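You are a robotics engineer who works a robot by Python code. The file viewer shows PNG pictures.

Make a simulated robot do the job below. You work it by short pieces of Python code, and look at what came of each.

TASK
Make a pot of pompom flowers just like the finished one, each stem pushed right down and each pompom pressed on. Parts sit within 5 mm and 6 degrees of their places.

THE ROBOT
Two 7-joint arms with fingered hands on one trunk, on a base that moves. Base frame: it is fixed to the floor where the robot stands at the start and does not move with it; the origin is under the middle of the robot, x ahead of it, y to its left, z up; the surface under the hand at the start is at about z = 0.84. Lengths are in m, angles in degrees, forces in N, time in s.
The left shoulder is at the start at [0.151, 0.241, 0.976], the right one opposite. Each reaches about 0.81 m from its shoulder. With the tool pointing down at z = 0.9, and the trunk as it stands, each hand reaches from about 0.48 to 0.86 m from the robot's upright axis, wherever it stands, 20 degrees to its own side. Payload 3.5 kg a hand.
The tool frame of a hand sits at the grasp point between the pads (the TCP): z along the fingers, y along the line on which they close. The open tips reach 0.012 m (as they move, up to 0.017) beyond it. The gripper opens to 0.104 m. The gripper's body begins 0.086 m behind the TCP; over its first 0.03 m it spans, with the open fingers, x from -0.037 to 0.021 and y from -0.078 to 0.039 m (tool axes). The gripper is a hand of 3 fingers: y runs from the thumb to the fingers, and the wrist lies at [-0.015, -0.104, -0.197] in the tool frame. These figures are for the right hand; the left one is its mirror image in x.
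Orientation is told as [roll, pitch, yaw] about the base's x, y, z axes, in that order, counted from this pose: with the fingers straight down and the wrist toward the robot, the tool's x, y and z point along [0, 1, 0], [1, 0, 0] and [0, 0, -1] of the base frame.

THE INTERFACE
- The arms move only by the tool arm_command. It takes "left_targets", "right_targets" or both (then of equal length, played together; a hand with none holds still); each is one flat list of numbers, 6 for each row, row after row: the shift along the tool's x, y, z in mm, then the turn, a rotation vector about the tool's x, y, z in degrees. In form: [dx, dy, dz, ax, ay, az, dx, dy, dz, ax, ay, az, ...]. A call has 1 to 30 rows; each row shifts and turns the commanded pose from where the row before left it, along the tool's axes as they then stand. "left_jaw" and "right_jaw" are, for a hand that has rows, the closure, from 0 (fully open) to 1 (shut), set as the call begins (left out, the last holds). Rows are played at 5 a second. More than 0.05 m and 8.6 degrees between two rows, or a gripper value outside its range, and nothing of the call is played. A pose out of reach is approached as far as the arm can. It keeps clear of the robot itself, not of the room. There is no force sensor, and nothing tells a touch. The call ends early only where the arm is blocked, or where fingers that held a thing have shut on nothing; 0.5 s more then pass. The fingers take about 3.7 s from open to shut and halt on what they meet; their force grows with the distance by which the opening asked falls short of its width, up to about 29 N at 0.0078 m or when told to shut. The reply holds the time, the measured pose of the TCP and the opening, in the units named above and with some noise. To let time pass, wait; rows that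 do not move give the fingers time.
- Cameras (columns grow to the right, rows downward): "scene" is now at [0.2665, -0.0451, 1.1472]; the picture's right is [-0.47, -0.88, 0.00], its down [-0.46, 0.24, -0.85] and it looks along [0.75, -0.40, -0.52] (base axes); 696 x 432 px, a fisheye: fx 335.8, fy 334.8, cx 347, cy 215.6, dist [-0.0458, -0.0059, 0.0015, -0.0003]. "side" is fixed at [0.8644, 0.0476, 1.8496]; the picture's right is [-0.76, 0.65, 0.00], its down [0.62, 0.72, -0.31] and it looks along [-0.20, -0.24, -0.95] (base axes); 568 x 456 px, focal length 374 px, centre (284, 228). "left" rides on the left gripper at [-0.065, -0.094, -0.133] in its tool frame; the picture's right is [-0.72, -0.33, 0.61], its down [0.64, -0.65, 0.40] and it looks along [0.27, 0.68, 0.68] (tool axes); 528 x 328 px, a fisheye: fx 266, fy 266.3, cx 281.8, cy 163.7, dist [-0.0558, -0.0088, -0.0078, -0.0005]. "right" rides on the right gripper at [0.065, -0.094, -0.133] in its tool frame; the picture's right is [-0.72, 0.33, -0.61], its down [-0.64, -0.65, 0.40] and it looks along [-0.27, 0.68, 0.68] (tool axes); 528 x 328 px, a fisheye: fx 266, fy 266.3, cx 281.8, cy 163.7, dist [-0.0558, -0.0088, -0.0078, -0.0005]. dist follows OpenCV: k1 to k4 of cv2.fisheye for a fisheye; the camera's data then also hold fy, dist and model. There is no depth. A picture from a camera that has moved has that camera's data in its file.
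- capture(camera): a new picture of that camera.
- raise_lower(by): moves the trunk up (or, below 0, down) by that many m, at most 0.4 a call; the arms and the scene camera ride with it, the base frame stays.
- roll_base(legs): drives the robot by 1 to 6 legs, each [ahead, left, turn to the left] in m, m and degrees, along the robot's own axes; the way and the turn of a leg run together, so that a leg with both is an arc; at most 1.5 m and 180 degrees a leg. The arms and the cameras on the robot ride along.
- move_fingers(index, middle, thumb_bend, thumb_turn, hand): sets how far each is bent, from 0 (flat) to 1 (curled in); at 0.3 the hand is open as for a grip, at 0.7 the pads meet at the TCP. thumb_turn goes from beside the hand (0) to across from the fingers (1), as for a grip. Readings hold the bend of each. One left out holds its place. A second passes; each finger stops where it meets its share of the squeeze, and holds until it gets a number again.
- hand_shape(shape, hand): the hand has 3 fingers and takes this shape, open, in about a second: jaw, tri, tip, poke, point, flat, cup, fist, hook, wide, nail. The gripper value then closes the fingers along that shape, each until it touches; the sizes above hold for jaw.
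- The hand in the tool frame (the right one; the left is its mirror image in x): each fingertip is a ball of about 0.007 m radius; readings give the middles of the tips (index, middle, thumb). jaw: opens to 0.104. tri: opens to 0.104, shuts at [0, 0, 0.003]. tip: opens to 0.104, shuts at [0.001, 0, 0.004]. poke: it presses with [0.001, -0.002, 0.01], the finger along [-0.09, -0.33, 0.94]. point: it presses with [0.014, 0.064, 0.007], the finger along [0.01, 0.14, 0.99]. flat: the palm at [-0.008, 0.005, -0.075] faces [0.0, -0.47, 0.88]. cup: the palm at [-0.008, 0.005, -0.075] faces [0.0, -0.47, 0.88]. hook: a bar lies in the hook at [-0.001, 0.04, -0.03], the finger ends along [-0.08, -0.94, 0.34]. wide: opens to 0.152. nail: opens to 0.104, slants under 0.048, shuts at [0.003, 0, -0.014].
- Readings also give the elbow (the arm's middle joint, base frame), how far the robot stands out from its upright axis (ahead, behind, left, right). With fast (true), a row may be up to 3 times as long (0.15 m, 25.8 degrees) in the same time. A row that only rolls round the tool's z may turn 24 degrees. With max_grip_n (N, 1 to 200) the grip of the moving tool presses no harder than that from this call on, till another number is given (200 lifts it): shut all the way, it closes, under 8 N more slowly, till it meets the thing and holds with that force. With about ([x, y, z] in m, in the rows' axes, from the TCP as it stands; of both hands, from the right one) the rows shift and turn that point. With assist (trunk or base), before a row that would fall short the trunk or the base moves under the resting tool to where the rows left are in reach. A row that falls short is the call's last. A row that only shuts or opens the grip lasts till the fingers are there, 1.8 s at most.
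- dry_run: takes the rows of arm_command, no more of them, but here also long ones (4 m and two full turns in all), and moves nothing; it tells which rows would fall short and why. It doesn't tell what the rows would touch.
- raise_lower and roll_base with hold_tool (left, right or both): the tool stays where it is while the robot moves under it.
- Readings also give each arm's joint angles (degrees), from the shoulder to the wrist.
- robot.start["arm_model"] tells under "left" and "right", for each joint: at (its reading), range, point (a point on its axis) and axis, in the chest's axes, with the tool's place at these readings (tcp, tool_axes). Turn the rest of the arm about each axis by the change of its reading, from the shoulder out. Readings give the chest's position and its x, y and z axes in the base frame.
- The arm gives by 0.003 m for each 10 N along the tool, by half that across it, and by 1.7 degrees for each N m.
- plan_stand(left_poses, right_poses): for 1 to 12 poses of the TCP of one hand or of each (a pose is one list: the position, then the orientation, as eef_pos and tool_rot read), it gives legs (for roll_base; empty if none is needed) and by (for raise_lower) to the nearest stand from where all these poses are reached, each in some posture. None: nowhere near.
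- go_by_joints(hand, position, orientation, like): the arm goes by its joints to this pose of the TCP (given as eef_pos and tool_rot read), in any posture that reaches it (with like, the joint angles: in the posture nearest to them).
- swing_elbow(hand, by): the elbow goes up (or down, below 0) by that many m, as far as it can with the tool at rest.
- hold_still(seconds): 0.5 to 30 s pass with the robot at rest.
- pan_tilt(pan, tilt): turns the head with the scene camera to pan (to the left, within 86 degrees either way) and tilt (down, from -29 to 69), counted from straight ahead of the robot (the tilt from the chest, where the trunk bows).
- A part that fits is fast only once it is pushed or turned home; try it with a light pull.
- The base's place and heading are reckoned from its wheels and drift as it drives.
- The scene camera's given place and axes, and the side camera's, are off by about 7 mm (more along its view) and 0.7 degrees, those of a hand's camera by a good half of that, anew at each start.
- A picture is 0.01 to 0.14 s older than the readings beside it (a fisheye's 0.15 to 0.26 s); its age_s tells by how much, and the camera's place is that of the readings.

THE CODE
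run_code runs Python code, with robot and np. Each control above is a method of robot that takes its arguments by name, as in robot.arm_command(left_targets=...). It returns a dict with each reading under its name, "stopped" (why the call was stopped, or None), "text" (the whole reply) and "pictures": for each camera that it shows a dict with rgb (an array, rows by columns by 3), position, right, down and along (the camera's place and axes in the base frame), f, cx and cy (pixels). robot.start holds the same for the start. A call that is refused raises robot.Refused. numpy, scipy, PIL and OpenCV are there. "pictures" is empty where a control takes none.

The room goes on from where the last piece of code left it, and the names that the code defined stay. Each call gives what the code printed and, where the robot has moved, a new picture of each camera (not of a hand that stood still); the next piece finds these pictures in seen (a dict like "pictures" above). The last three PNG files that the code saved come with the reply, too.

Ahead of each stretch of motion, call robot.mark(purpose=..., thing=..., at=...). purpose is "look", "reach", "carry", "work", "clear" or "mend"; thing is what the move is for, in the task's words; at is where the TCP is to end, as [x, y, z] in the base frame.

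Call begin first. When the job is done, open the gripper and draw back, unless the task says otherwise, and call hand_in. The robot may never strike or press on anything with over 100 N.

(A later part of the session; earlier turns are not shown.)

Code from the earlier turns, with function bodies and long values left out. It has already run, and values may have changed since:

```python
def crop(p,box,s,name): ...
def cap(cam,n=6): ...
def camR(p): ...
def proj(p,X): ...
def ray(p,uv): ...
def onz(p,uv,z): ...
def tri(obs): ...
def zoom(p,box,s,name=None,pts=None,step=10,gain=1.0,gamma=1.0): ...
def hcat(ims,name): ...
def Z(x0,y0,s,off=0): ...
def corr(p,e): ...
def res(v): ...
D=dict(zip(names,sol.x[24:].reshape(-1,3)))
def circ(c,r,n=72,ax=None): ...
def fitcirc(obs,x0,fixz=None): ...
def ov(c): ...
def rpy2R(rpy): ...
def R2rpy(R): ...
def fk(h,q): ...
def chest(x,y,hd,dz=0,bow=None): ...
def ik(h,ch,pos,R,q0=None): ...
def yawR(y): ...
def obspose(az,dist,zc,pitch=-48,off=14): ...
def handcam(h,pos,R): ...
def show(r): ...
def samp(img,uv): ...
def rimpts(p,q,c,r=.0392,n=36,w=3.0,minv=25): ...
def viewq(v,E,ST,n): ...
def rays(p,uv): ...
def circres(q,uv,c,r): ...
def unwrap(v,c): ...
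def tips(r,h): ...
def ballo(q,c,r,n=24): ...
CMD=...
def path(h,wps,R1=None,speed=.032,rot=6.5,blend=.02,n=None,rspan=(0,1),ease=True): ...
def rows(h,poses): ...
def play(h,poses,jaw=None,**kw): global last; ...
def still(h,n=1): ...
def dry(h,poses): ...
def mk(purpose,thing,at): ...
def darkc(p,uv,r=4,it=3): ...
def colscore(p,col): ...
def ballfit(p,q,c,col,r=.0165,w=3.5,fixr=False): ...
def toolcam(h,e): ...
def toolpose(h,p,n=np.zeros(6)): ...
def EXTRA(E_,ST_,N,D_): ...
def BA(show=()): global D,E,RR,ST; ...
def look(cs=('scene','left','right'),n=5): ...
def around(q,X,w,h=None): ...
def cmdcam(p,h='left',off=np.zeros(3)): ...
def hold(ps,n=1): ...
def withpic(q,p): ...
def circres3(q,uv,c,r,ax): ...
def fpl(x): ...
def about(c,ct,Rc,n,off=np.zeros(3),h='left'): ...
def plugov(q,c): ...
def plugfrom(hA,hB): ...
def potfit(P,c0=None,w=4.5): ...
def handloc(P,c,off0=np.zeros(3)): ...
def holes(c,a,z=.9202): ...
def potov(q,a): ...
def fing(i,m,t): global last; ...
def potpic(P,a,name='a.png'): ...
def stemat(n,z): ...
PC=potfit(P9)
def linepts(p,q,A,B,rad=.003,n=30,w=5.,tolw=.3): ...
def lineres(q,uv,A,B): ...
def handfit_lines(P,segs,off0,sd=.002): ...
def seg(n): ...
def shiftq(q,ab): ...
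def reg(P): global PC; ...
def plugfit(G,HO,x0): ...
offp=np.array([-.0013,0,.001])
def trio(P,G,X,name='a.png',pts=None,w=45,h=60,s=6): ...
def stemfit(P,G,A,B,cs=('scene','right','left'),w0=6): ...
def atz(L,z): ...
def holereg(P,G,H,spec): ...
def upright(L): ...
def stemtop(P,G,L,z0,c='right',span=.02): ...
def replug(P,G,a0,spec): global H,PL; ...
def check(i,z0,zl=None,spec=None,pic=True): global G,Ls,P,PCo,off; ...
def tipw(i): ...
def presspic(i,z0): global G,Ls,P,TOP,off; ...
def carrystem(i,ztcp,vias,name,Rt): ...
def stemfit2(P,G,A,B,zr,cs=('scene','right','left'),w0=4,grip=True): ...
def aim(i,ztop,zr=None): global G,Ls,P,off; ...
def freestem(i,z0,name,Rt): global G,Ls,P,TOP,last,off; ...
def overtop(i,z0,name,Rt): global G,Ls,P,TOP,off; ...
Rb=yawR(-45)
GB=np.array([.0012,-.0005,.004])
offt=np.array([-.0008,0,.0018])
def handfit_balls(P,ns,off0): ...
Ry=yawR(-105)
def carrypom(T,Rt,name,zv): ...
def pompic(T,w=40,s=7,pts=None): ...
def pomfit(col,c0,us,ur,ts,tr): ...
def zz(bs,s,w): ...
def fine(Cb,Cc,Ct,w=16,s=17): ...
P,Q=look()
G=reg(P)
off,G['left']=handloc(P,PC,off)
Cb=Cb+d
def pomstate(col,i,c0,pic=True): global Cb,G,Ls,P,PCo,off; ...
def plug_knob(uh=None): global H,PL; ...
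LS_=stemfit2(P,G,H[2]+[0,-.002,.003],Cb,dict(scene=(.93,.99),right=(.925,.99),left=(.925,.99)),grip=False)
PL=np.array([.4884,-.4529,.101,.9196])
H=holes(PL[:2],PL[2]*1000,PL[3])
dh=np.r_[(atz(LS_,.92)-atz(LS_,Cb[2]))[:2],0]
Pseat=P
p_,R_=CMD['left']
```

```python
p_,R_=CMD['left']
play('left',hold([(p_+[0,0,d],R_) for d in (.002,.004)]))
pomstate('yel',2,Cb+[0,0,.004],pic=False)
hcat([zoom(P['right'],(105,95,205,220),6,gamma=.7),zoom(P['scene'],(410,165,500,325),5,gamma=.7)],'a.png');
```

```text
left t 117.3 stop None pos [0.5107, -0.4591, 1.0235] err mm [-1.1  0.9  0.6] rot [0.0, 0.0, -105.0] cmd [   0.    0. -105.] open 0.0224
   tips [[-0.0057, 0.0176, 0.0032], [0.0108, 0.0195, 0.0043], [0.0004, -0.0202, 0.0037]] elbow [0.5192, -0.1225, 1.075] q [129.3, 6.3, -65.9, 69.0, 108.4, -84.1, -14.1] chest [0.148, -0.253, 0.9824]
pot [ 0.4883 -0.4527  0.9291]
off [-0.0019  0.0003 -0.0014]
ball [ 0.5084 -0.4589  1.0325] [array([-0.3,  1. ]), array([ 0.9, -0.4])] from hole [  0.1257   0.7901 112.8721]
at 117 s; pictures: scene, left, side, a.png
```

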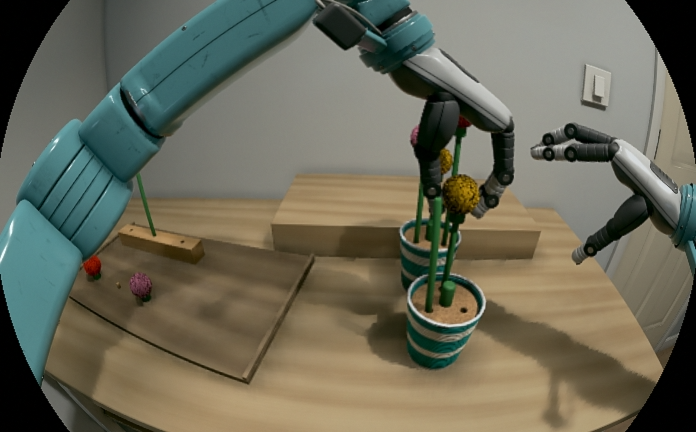

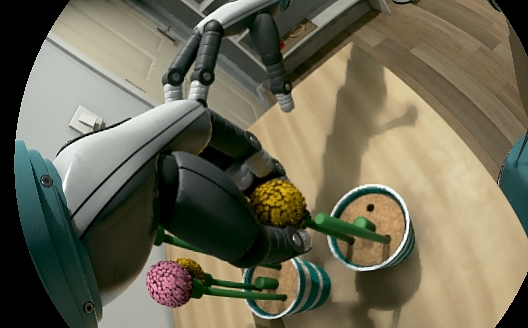

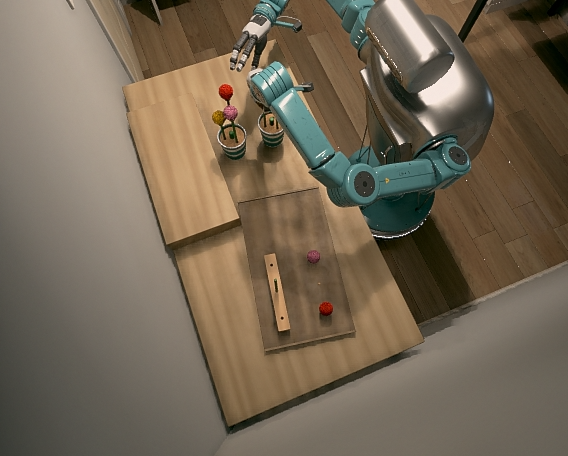

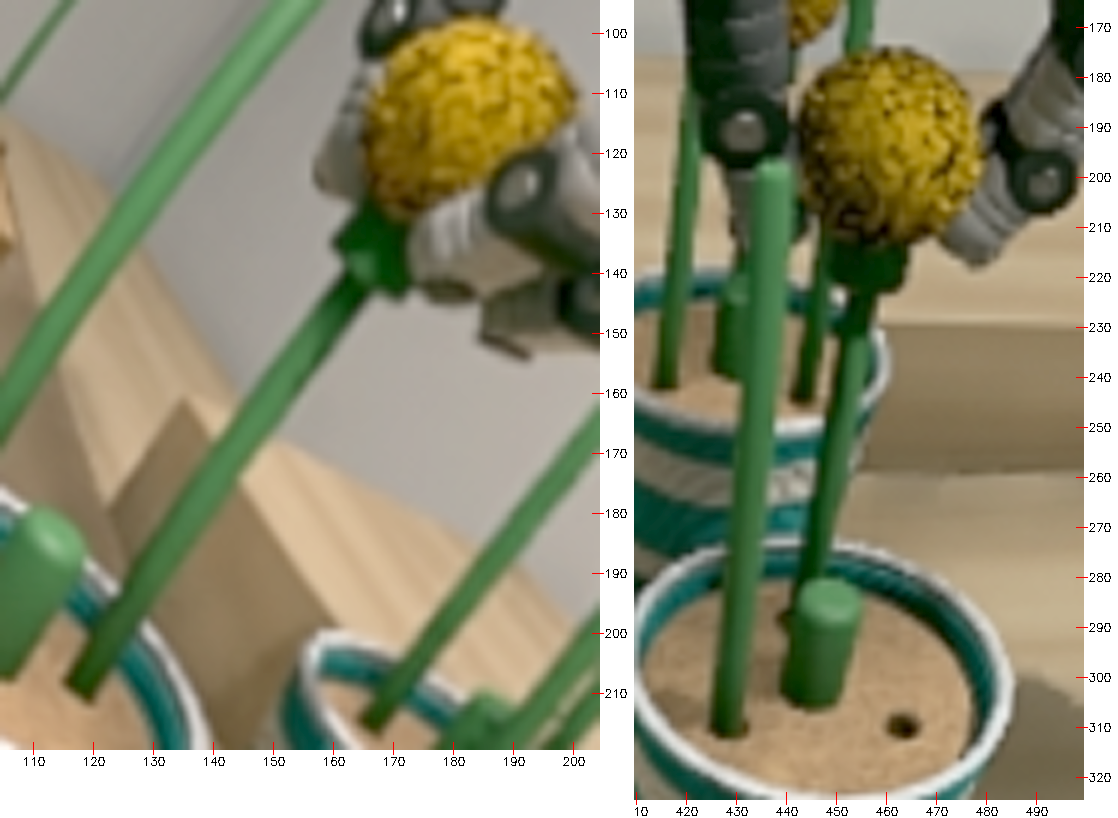

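```python
p_,R_=CMD['left']
mk('work','short stem',p_-[0,0,.014])
play('left',[(p_+[0,-.0005,-d],R_) for d in (.003,.007,.011,.014)])
mk('clear','yellow pompom',p_+[0,0,.025])
p_,R_=CMD['left']
play('left',[(p_+[0,0,d],R_) for d in (.0002,.0004,.001,.003)],jaw=.58)
pomstate('yel',2,[*Cb[:2],1.021])
```

```text
left t 118.6 stop None pos [0.5127, -0.4603, 1.0105] err mm [0.9 0.2 1.6] rot [0.0, 0.0, -105.0] cmd [   0.    0. -105.] open 0.0225
   tips [[-0.0057, 0.0176, 0.0032], [0.0108, 0.0195, 0.0043], [0.0004, -0.0202, 0.0037]] elbow [0.5215, -0.1209, 1.0683] q [127.7, 6.9, -66.4, 70.9, 107.4, -82.9, -13.8] chest [0.148, -0.253, 0.9824]
left t 120.3 stop None pos [0.5111, -0.4623, 1.0125] err mm [-0.7 -1.8  0.6] rot [0.0, 0.0, -105.0] cmd [   0.    0. -105.] open 0.0429
   tips [[-0.0055, 0.0284, 0.0037], [0.011, 0.0289, 0.0046], [0.0013, -0.0299, 0.0032]] elbow [0.5192, -0.1203, 1.0702] q [127.9, 6.6, -66.2, 70.4, 107.5, -83.1, -13.9] chest [0.148, -0.253, 0.9824]
pot [ 0.4883 -0.4527  0.9291]
off [-0.0014 -0.0002 -0.0013]
ball [ 0.508  -0.4601  1.021 ] [array([-0.1,  0.4]), array([ 0.4, -0.2])] from hole [ -0.2061  -0.3539 101.3928]
{'scene': (405, 179, 501, 327), 'right': (69, 87, 209, 235), 'left': (257, 143, 397, 291)}
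at 120 s; pictures: scene, left, side, a.png
```

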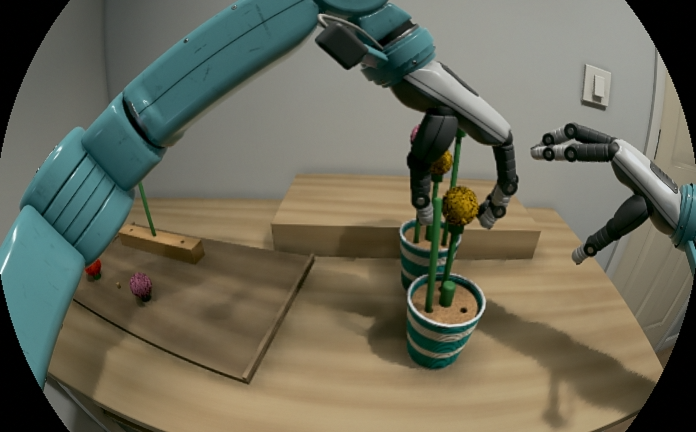

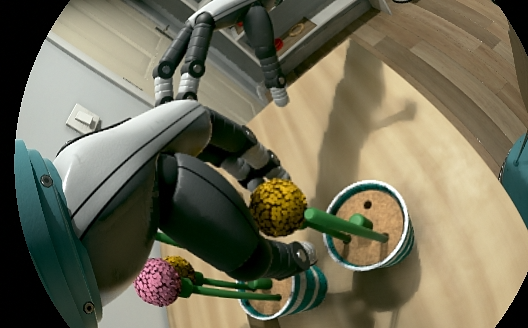

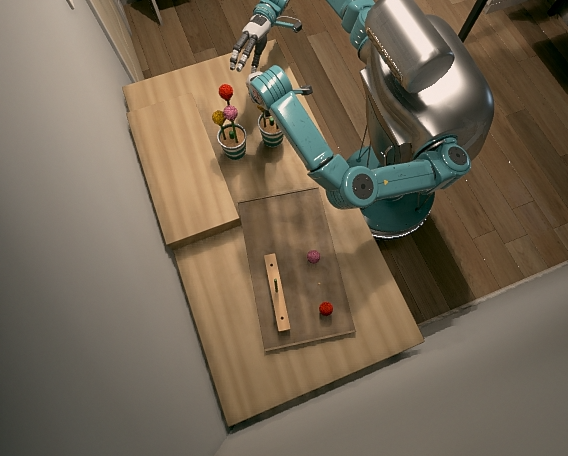

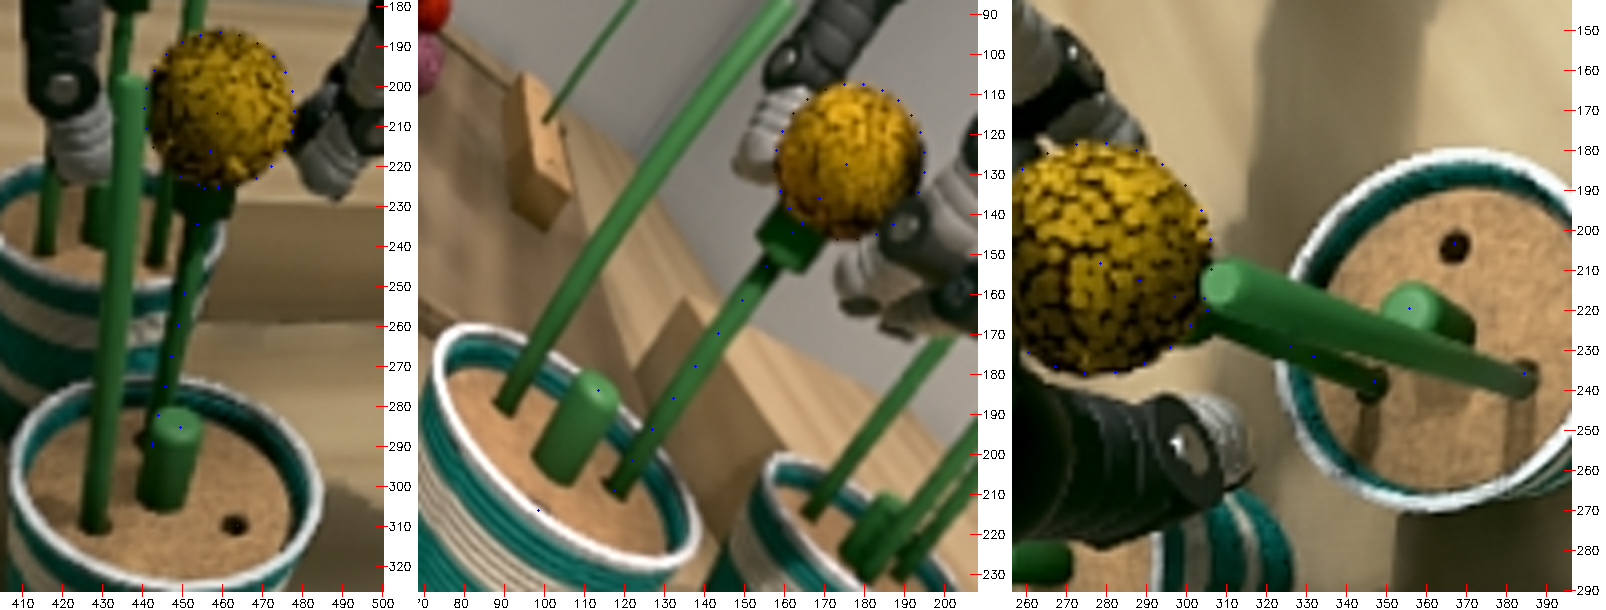

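```python
GT=np.array([.0023,.0002,.023]); offn=np.array([off[0],off[1],0])
tg=Cb-Ry@(GT+[0,0,.007])-offn
mk('reach','yellow pompom',tg-[0,0,.007])
play('left',path('left',[tg],n=4))
fing(.673,.673,.662)
pomstate('yel',2,Cb); print('ball in tool',Ry.T@(Cb-CMD['left'][0]-off))
```

```text
left t 121.5 stop None pos [0.5075, -0.4594, 1.0517] err mm [ 0.2 -0.3  0.7] rot [-0.1, 0.0, -105.0] cmd [   0.    0. -105.] open 0.0429
   tips [[-0.0055, 0.0284, 0.0037], [0.011, 0.0289, 0.0046], [0.0013, -0.0299, 0.0032]] elbow [0.5091, -0.1323, 1.0946] q [132.1, 4.1, -63.8, 64.0, 109.1, -87.4, -14.9] chest [0.1481, -0.2531, 0.9823]
fingers t 122.4 None [0.67, 0.67, 0.65, 1.0] [[-0.0061, 0.011, 0.0042], [0.0113, 0.0105, 0.0035], [-0.0018, -0.0138, 0.0028]] 0.0104 [-0.1 -0.3  0.6]
pot [ 0.4883 -0.4527  0.9291]
off [-0.0011  0.0007 -0.0011]
ball [ 0.5084 -0.4602  1.0207] [array([-0.1,  0.3]), array([ 0.3, -0.1])] from hole [  0.171   -0.4833 101.0999]
{'scene': (405, 179, 501, 327), 'right': (69, 87, 209, 235), 'left': (274, 156, 414, 304)}
ball in tool [0.0026 0.0012 0.0292]
at 122 s; pictures: scene, left, side, a.png
```

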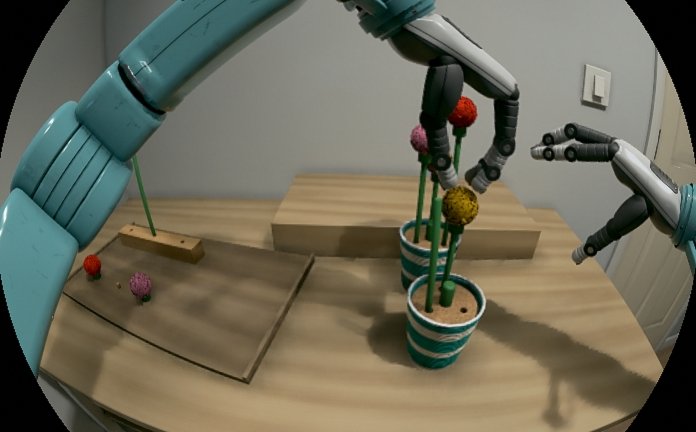

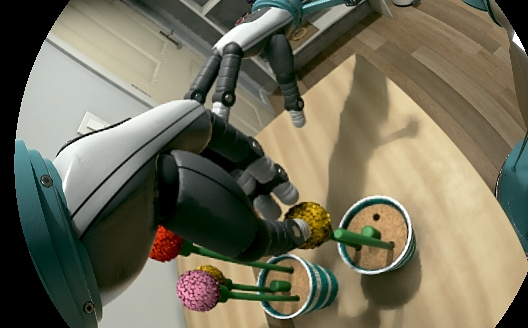

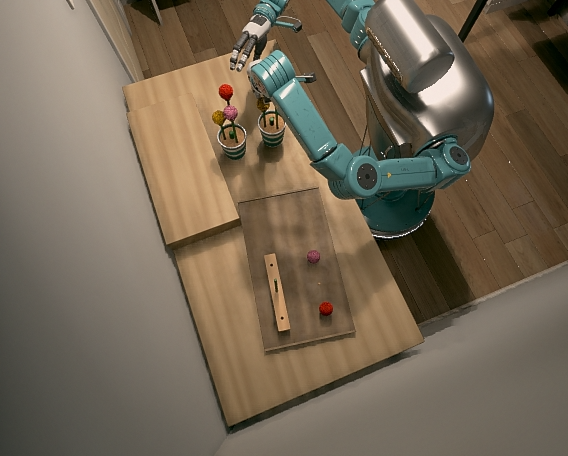

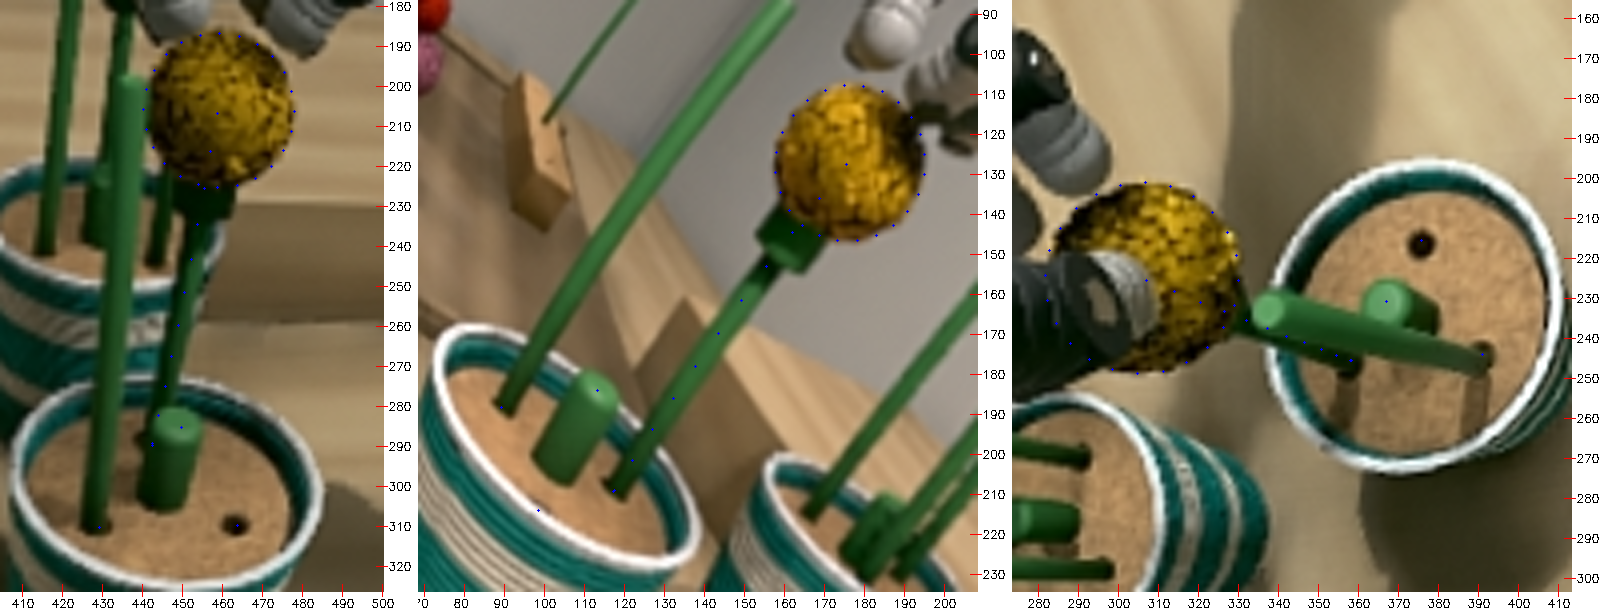

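```python
p_,R_=CMD['left']; p_=p_+Ry[:,1]*.0008
mk('work','yellow pompom',p_-[0,0,.008])
play('left',hold([(p_-[0,0,d],R_) for d in (.003,.006,.009,.012,.0145)]))
pomstate('yel',2,Cb); print('ball in tool',Ry.T@(Cb-CMD['left'][0]-off))
```

```text
left t 123.8 stop None pos [0.5046, -0.4602, 1.0429] err mm [-2.5 -0.3  6.4] rot [0.1, -0.3, -104.7] cmd [   0.    0. -105.] open 0.0102
   tips [[-0.0061, 0.011, 0.0042], [0.0106, 0.0139, 0.0043], [-0.0023, -0.013, 0.0029]] elbow [0.514, -0.1276, 1.0917] q [131.5, 5.2, -65.4, 66.4, 109.6, -85.3, -14.2] chest [0.1474, -0.2536, 0.9832]
pot [ 0.4887 -0.4528  0.9289]
off [-0.0019  0.0004  0.0055]
ball [ 0.508  -0.4579  1.0202] [array([ 0. , -0.1]), array([-0.1,  0. ])] from hole [ -0.2711   1.8007 100.6416]
{'scene': (405, 179, 501, 327), 'right': (69, 87, 209, 235), 'left': (270, 156, 410, 304)}
ball in tool [ 0.0023 -0.0022  0.0218]
at 124 s; pictures: scene, left, side, a.png
```

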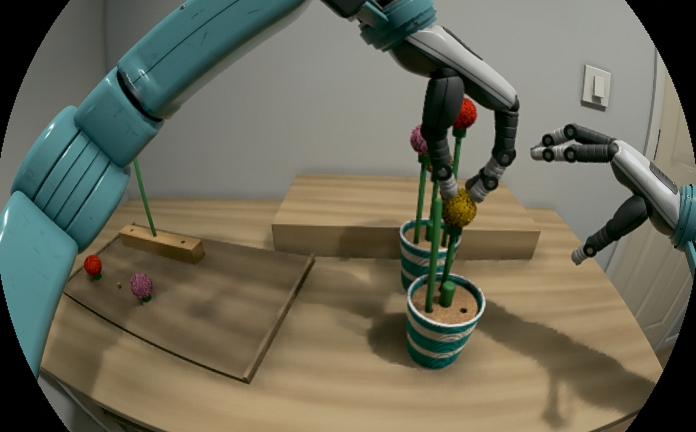

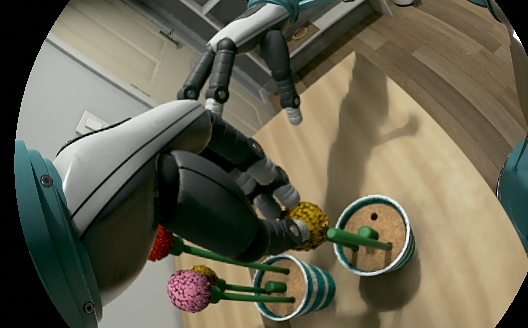

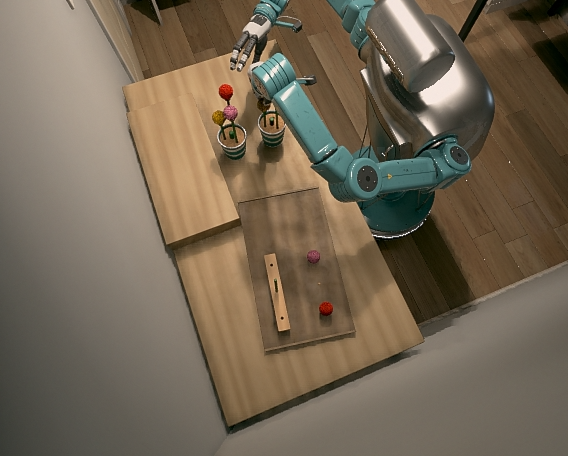

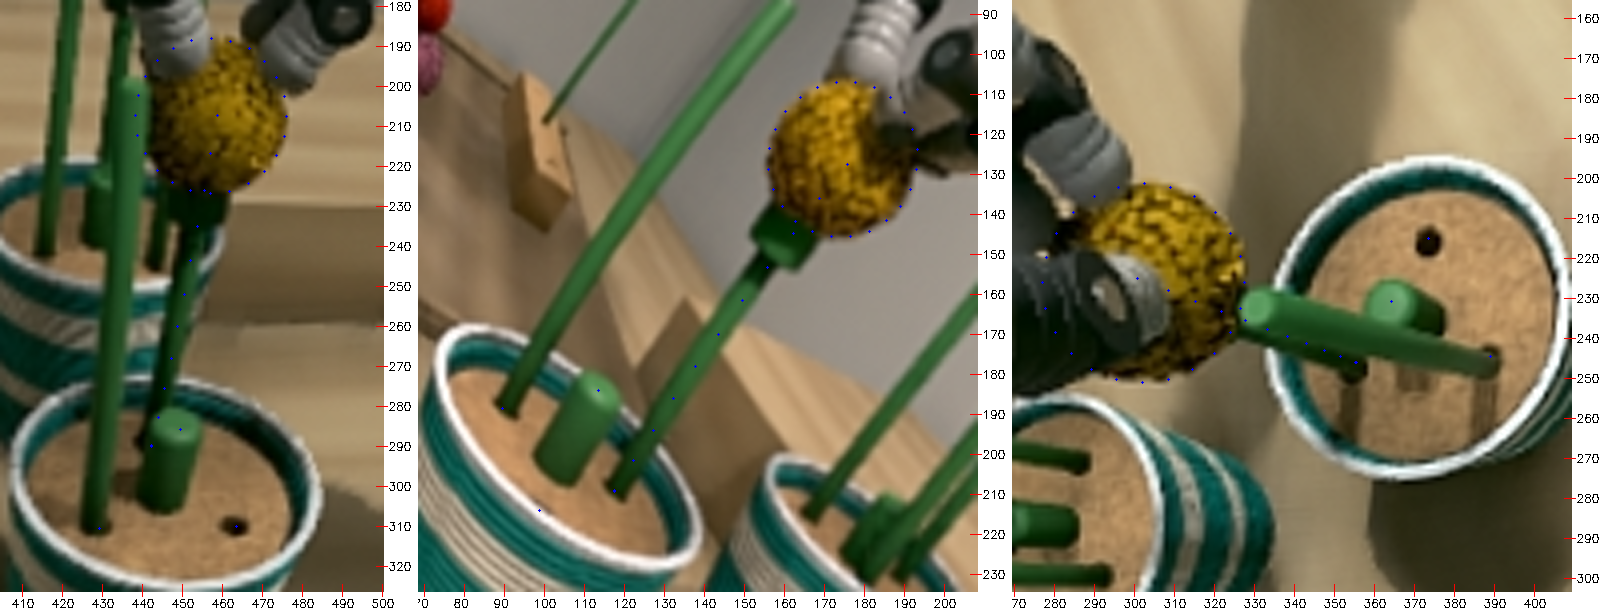

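```python
p_,R_=CMD['left']; p1=p_+[0,-.0018,0]
play('left',[(p1+[0,0,d],R_) for d in (-.0015,.002,.006,.010,.017,.028)])
tg=D['pink']-Rb@GB-offt
mk('reach','pink pompom',tg)
play('left',hold(path('left',[[.515,-.42,1.085],[.635,-.11,.98],tg+[0,0,.075],tg+[0,0,.036]],Rb,blend=.014,speed=.038,rspan=(.1,.9))),jaw=.52)
PCo=PC.copy(); P,Q=look(); G=reg(P); Ppot=P
h1=plug_knob()
LS_=stemfit2(P,G,H[2]+[0,0,.003],Cb,dict(scene=(.93,.99),right=(.925,.99)),cs=('scene','right'),grip=False); print('S base',atz(LS_,.92),H[2])
off=handfit_balls(P,['pink'],offt); print(off)
hcat([zoom(P['scene'],(405,180,490,330),6,pts=proj(G['scene'],H)),zoom(P['right'],(70,70,205,235),6,pts=proj(G['right'],H))],'a.png');
```

```text
left t 125.8 stop None pos [0.5066, -0.4623, 1.0638] err mm [-0.5 -0.6 -0.7] rot [-0.1, 0.0, -104.9] cmd [   0.    0. -105.] open 0.0098
   tips [[-0.0061, 0.011, 0.0042], [0.0109, 0.0117, 0.0037], [0.0013, -0.0123, 0.0033]] elbow [0.5008, -0.1408, 1.1046] q [134.3, 2.3, -64.0, 60.0, 110.2, -88.4, -16.1] chest [0.1488, -0.2526, 0.9827]
left t 129.6 stop None pos [0.6475, -0.0864, 0.9146] err mm [-1.5  0.8  0. ] rot [0.0, -0.1, -44.9] cmd [  0.   0. -45.] open 0.0493
   tips [[-0.0063, 0.0319, 0.0046], [0.0117, 0.0316, 0.0039], [0.0007, -0.0332, 0.0031]] elbow [0.4356, 0.2028, 0.9938] q [115.1, 76.1, -66.5, 113.9, 92.9, -78.3, 14.5] chest [0.1486, -0.2526, 0.983]
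pot [ 0.4883 -0.4526  0.929 ]
hole1 (array([ 0.4723, -0.4659,  0.9196]),) [ 0.4723 -0.4659  0.9196]
stem {'scene': (22, -0.04, 0.31), 'right': (34, 0.0, 0.08)} tilt [-0.8221 -0.4264] grip res [-142.3 -372.1    0. ]
S base [ 0.509  -0.4597  0.92  ] [ 0.5083 -0.4597  0.9196]
pink [0.8 0.1] 17.7 35
[-0.0003  0.0001  0.0021]
at 130 s; pictures: scene, left, side, a.png
```

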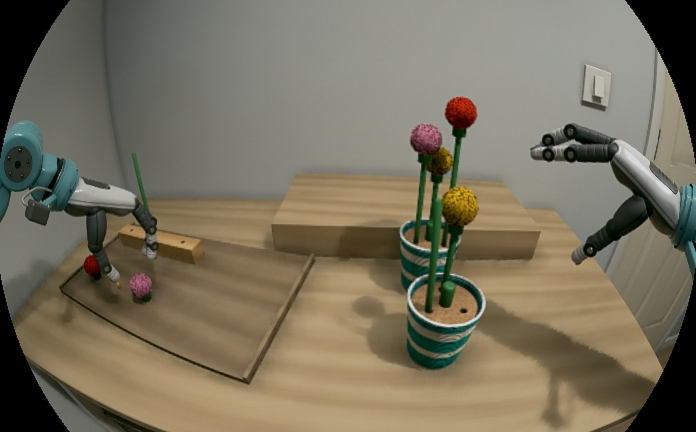

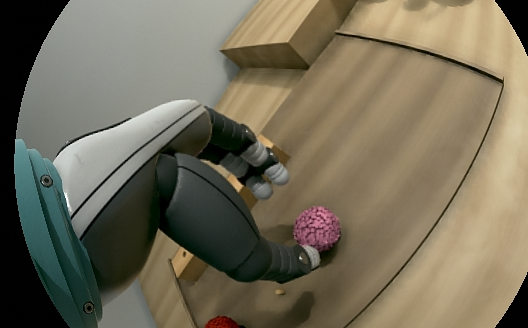

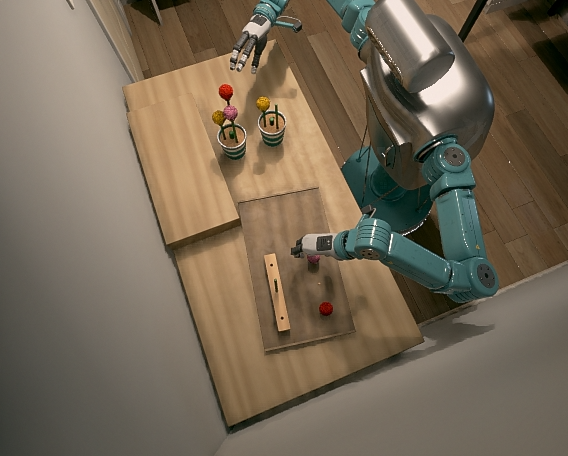

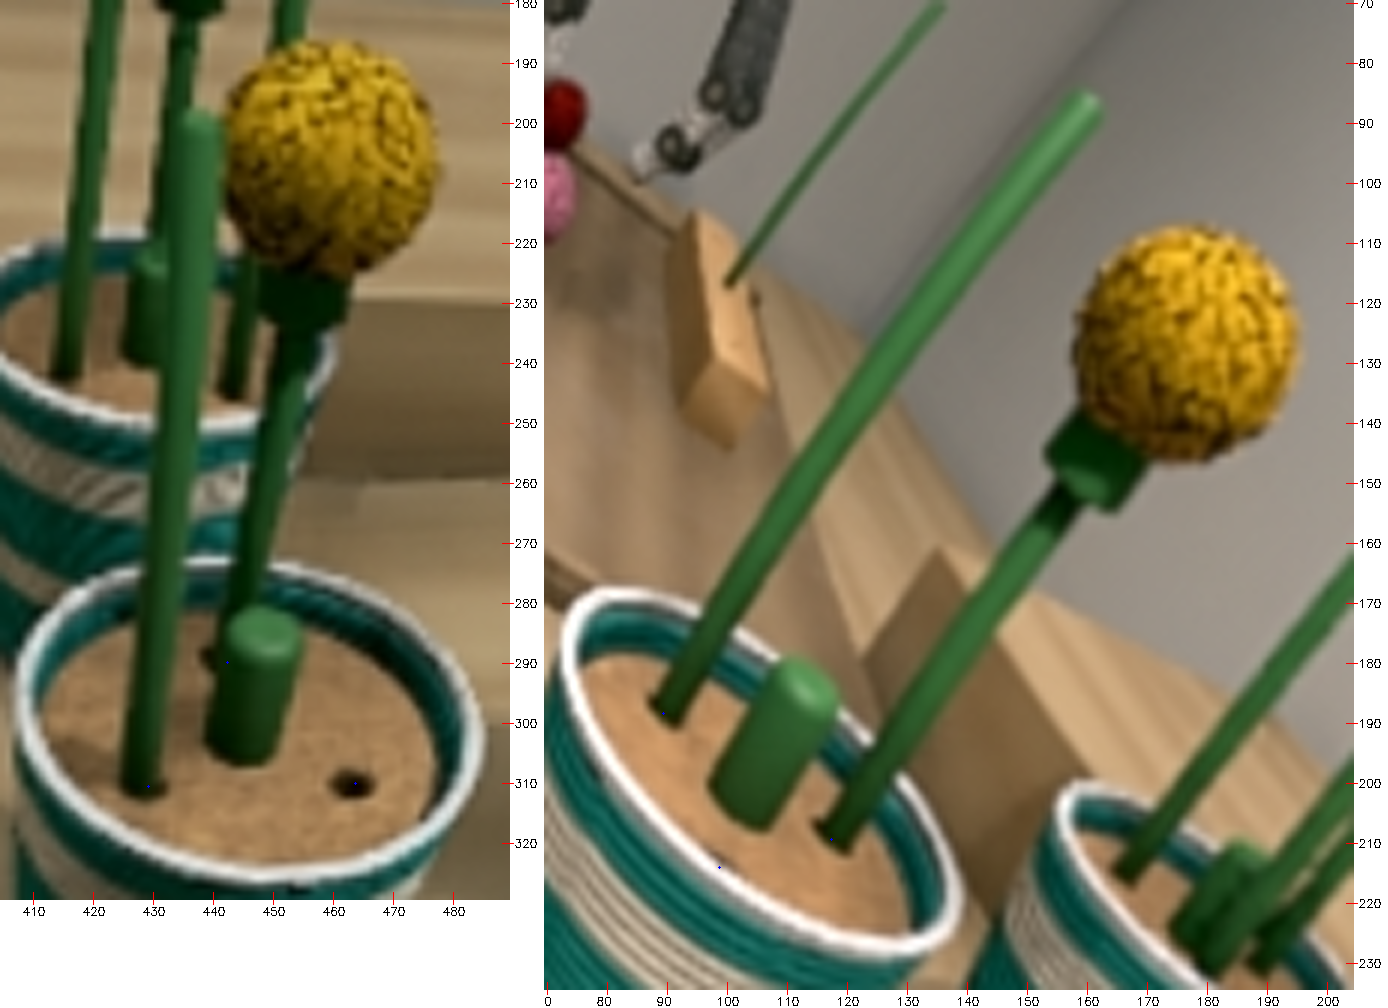

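```python
tg=D['pink']-Rb@np.array([.0014,-.0003,.0042])-np.array([-.0008,0,.0016])
play('left',hold(path('left',[tg],n=5)))
P,Q=look(); off=handfit_balls(P,['pink'],np.array([-.0008,0,.0016])); bt=Rb.T@(D['pink']-CMD['left'][0]-off); print(off,'ball in tool',bt); ql=cmdcam(P['left'],off=off)
if np.linalg.norm(bt[:2]-[.0014,-.0003])<.002:
    fing(.6,.6,.6)
    P,Q=look()
hcat([zoom(P['left'],(210,130,380,290),5,pts=ballo(ql,D['pink'],.0177)),zoom(P['scene'],(90,240,190,330),8)],'a.png');
```

```text
left t 131.0 stop None pos [0.6479, -0.088, 0.88] err mm [-0.9 -0.8  1. ] rot [0.1, -0.1, -44.9] cmd [  0.   0. -45.] open 0.0493
   tips [[-0.0063, 0.0319, 0.0046], [0.0117, 0.0316, 0.0039], [0.0007, -0.0332, 0.0031]] elbow [0.427, 0.2109, 0.9851] q [110.4, 78.4, -68.3, 116.8, 90.1, -72.6, 14.7] chest [0.1486, -0.2526, 0.9831]
pink [1.1 1.3] 17.7 37
[-0.0002 -0.0006  0.0022] ball in tool [ 0.0013 -0.0012  0.0048]
fingers t 132.2 None [0.6, 0.6, 0.6, 1.0] [[-0.0052, 0.0195, 0.0029], [0.0114, 0.0202, 0.0051], [-0.0013, -0.0224, 0.0029]] 0.0277 [-0.8 -0.6  1. ]
at 132 s; pictures: scene, left, side, a.png
```

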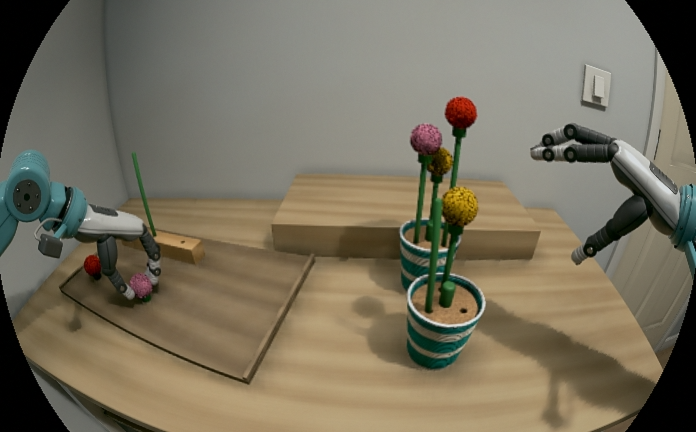

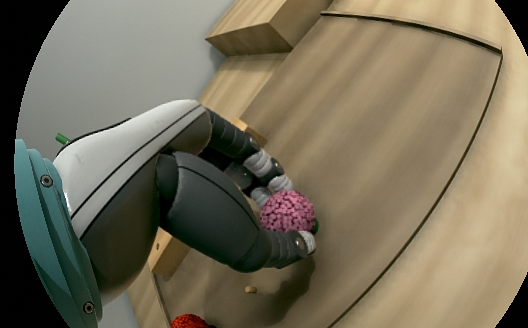

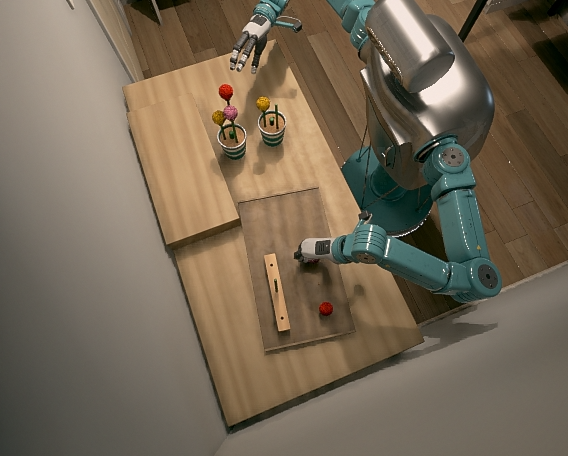

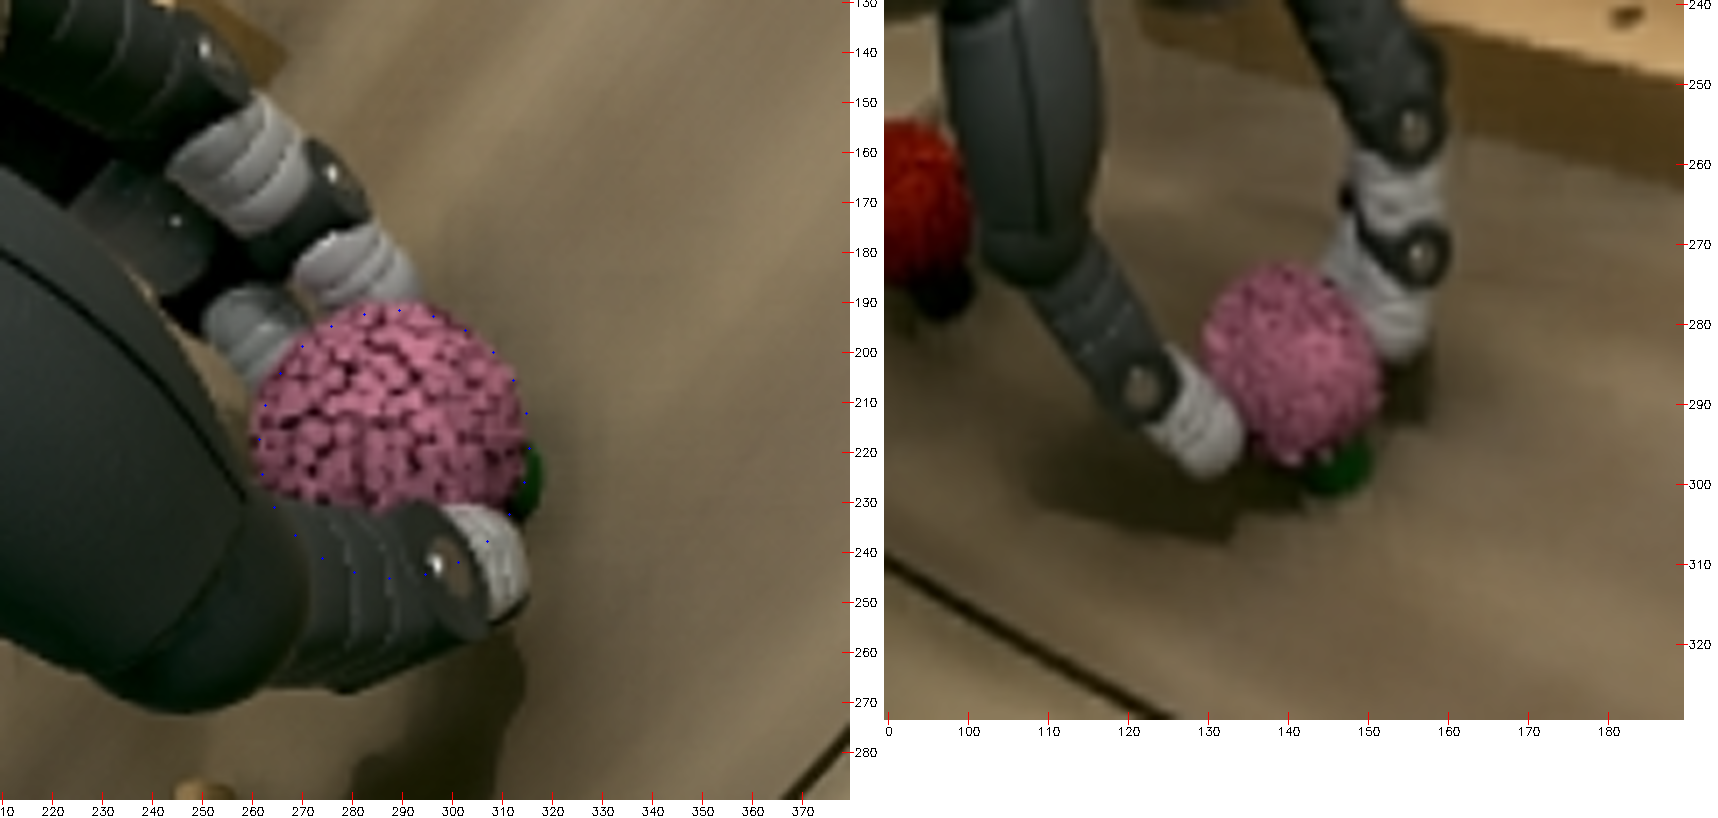

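```python
G=reg(Ppot); TM=tri([(G['scene'],Z(405,180,6)(203,120)),(G['right'],Z(70,70,6,544)(1091,99))]); print(TM); TM=TM[0]
Rk2=yawR(-100); GBh=np.array([.0016,0,.004])
carrypom(TM,Rk2,'pink pompom',1.105)
P,Q=look(); G=reg(P); off,G['left']=handloc(P,PC,offp); print(off); bs=pompic(TM)
```

```text
pot [ 0.4883 -0.4526  0.929 ]
(array([ 0.492 , -0.4263,  1.0393]), [array([-0.1,  0.3]), array([ 0.2, -0.1])])
21 every row is in reach
left fingertips at the last pose, as now bent (base frame): [[0.482, -0.445, 1.073], [0.499, -0.448, 1.072], [0.494, -0.405, 1.074]]
left t 136.6 stop None pos [0.4924, -0.4258, 1.077] err mm [0.6 0.2 0.2] rot [0.3, 0.0, -100.1] cmd [   0.    0. -100.] open 0.0276
   tips [[-0.0057, 0.0197, 0.004], [0.0114, 0.0202, 0.0051], [-0.0013, -0.0224, 0.0029]] elbow [0.511, -0.1008, 1.1104] q [135.7, 10.0, -63.8, 72.5, 111.0, -87.7, -5.7] chest [0.1486, -0.2526, 0.983]
pot [ 0.4882 -0.4526  0.929 ]
[ 0.0004  0.0008 -0.0001]
{'scene': (400, 134, 480, 224), 'right': (134, 26, 214, 116), 'left': (261, 175, 341, 265)}
at 137 s; pictures: scene, left, side, a.png
```

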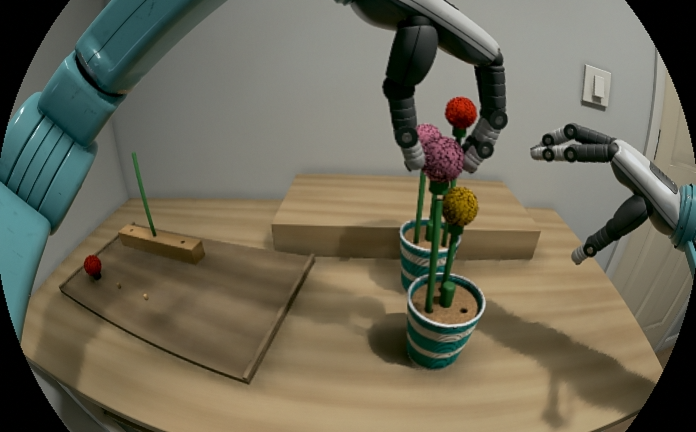

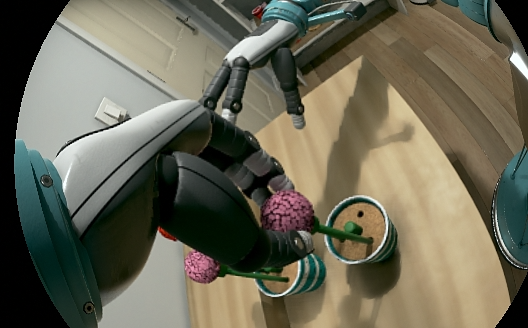

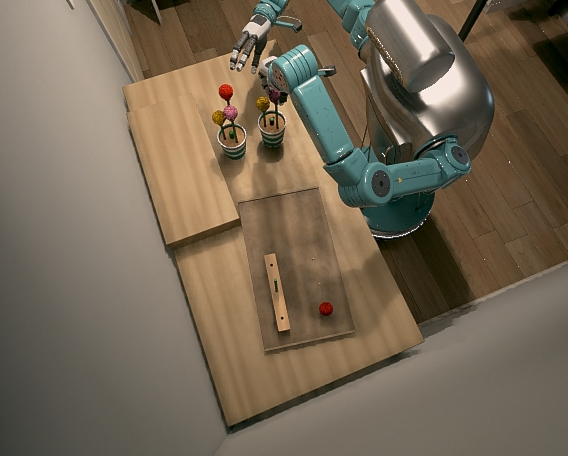

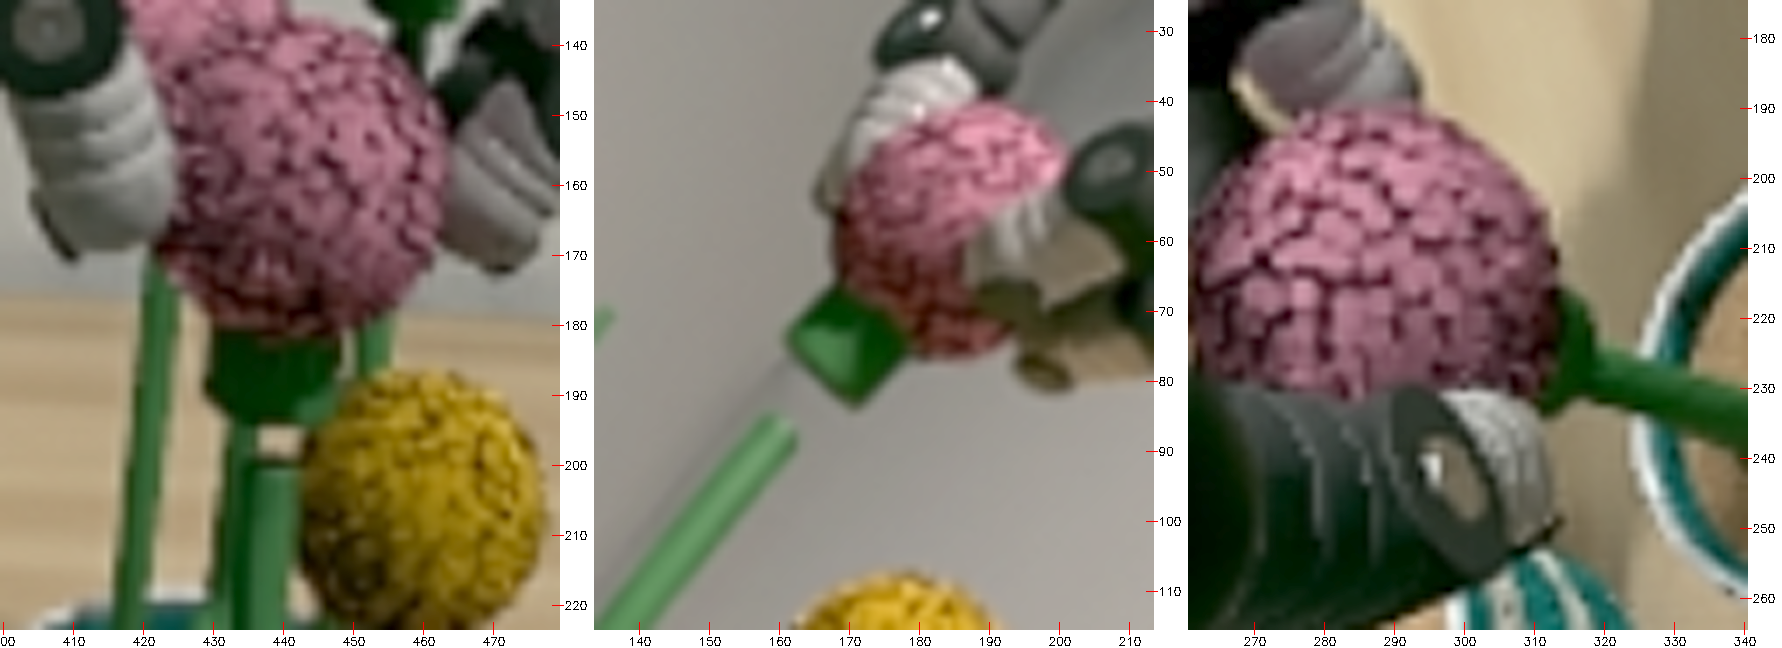

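```python
zs,zr,zl=zz(bs,7,40)
Cb,Cc,Ct=pomfit('pink',CMD['left'][0]+off+Rk2@GBh,zs(270,398),zr(820,375),zs(273,466),zr(785,424))
LM_=stemfit2(P,G,H[0]+[0,0,.004],Ct,dict(scene=(.925,1.035),right=(.925,1.035),left=(.925,1.03)),grip=False); print(atz(LM_,Ct[2]),atz(LM_,.92),atz(LM_,.894))
bs=fine(Cb,Cc,Ct)
```

```text
scene [441.8128 159.1039] 21
right [185.8497  58.4114] 19
left [287.0129 216.8282] 17
ball (array([ 0.4931, -0.4252,  1.0737]), [array([-0.5,  0.3]), array([ 0.1, -0. ]), array([-0.4, -0.6])]) 
collar (array([ 0.4924, -0.4251,  1.0473]), [array([-0.1,  0.4]), array([ 0.3, -0.2])]) 
top (array([ 0.4919, -0.4264,  1.0391]), [array([ 0., -0.]), array([-0.,  0.])])
tilt [ 1.4416 -0.3452] len 0.02642082178448322 collar-top [0.5565 1.3096 8.1691]
stem {'scene': (12, 0.09, 0.13), 'right': (38, -0.01, 0.07), 'left': (18, -0.12, 0.38)} tilt [3.1064 2.5797] grip res [0.6 4.9 0. ]
[ 0.4927 -0.4258  1.0391] [ 0.4863 -0.4312  0.92  ] [ 0.4849 -0.4323  0.894 ]
{'scene': (422, 177, 454, 209), 'right': (148, 64, 180, 96), 'left': (294, 208, 326, 240)}
at 137 s; pictures: a.png
```

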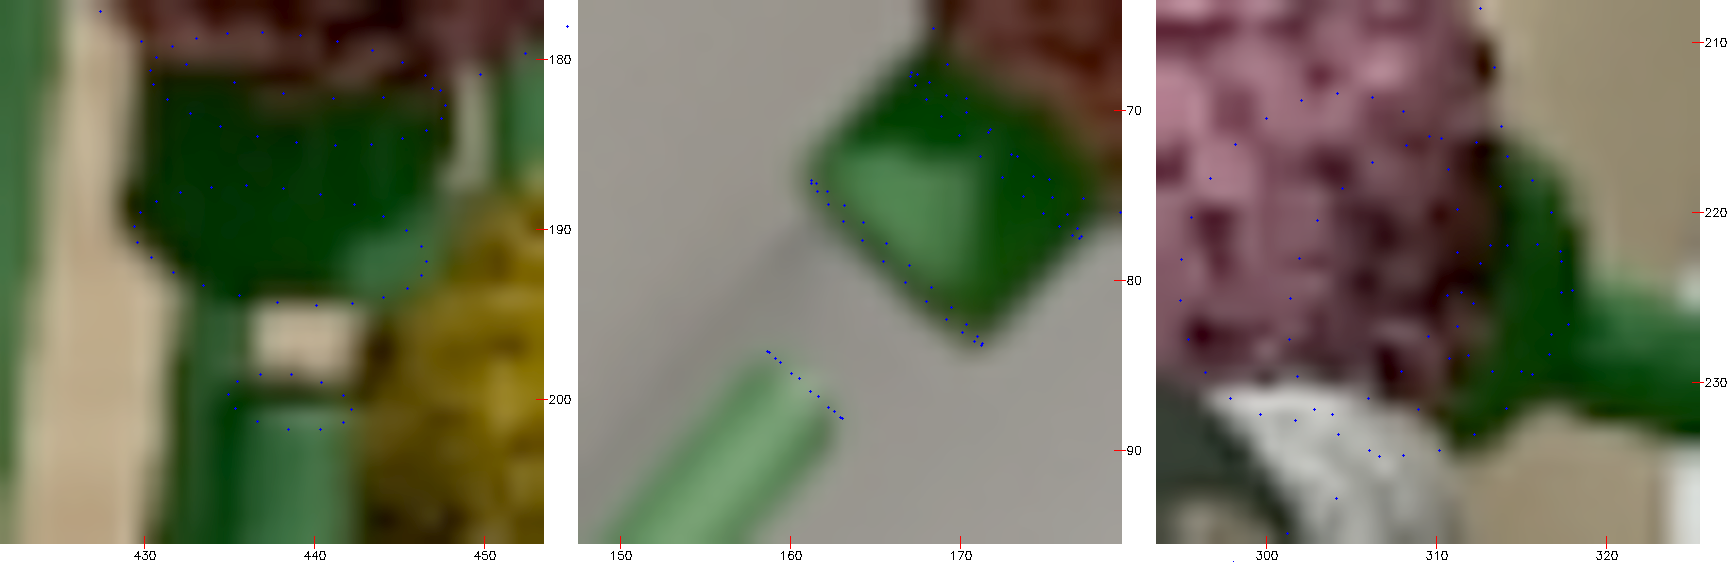

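```python
p_,R_=CMD['left']; d=np.array([-.0003,-.0011,0])
mk('work','pink pompom',p_+[-.008,-.007,-.018])
play('left',hold([(p_+d*k-[0,0,z],R_) for k,z in [(.7,.002),(1,.0045),(1,.007),(1,.0095),(1.2,.012),(1.4,.0145)]]))
pomstate('pink',0,Cb+d-[0,0,.0135]); print('ball in tool',R_.T@(Cb-CMD['left'][0]-off))
LM_=stemfit2(P,G,*LM_,dict(scene=(.925,1.025),right=(.925,1.025),left=(.925,1.02)),grip=False); print(atz(LM_,Cb[2])-Cb,atz(LM_,.894))
```

```text
left t 138.2 stop None pos [0.4917, -0.4277, 1.0626] err mm [ 0.4 -0.2  0.3] rot [0.3, 0.1, -100.0] cmd [   0.    0. -100.] open 0.0276
   tips [[-0.0057, 0.0197, 0.004], [0.0114, 0.0202, 0.0051], [-0.0013, -0.0224, 0.0029]] elbow [0.516, -0.0977, 1.0995] q [133.9, 10.8, -64.2, 75.5, 110.0, -86.2, -4.6] chest [0.1486, -0.2526, 0.983]
pot [ 0.4882 -0.4526  0.929 ]
off [-0.0004  0.0005  0.0006]
ball [ 0.4915 -0.4272  1.0599] [array([-0.1,  0.2]), array([ 0.1, -0.1])] from hole [  7.0974   5.0702 140.3091]
{'scene': (389, 150, 511, 340), 'right': (46, 36, 226, 226), 'left': (237, 123, 417, 313)}
ball in tool [0.0006 0.0001 0.003 ]
stem {'scene': (12, 0.09, 0.17), 'right': (37, -0.01, 0.06), 'left': (15, 0.01, 0.48)} tilt [2.8689 2.5249] grip res [0.2 5.8 0. ]
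[0.0015 0.0021 0.    ] [ 0.4847 -0.4324  0.894 ]
at 138 s; pictures: scene, left, side
```

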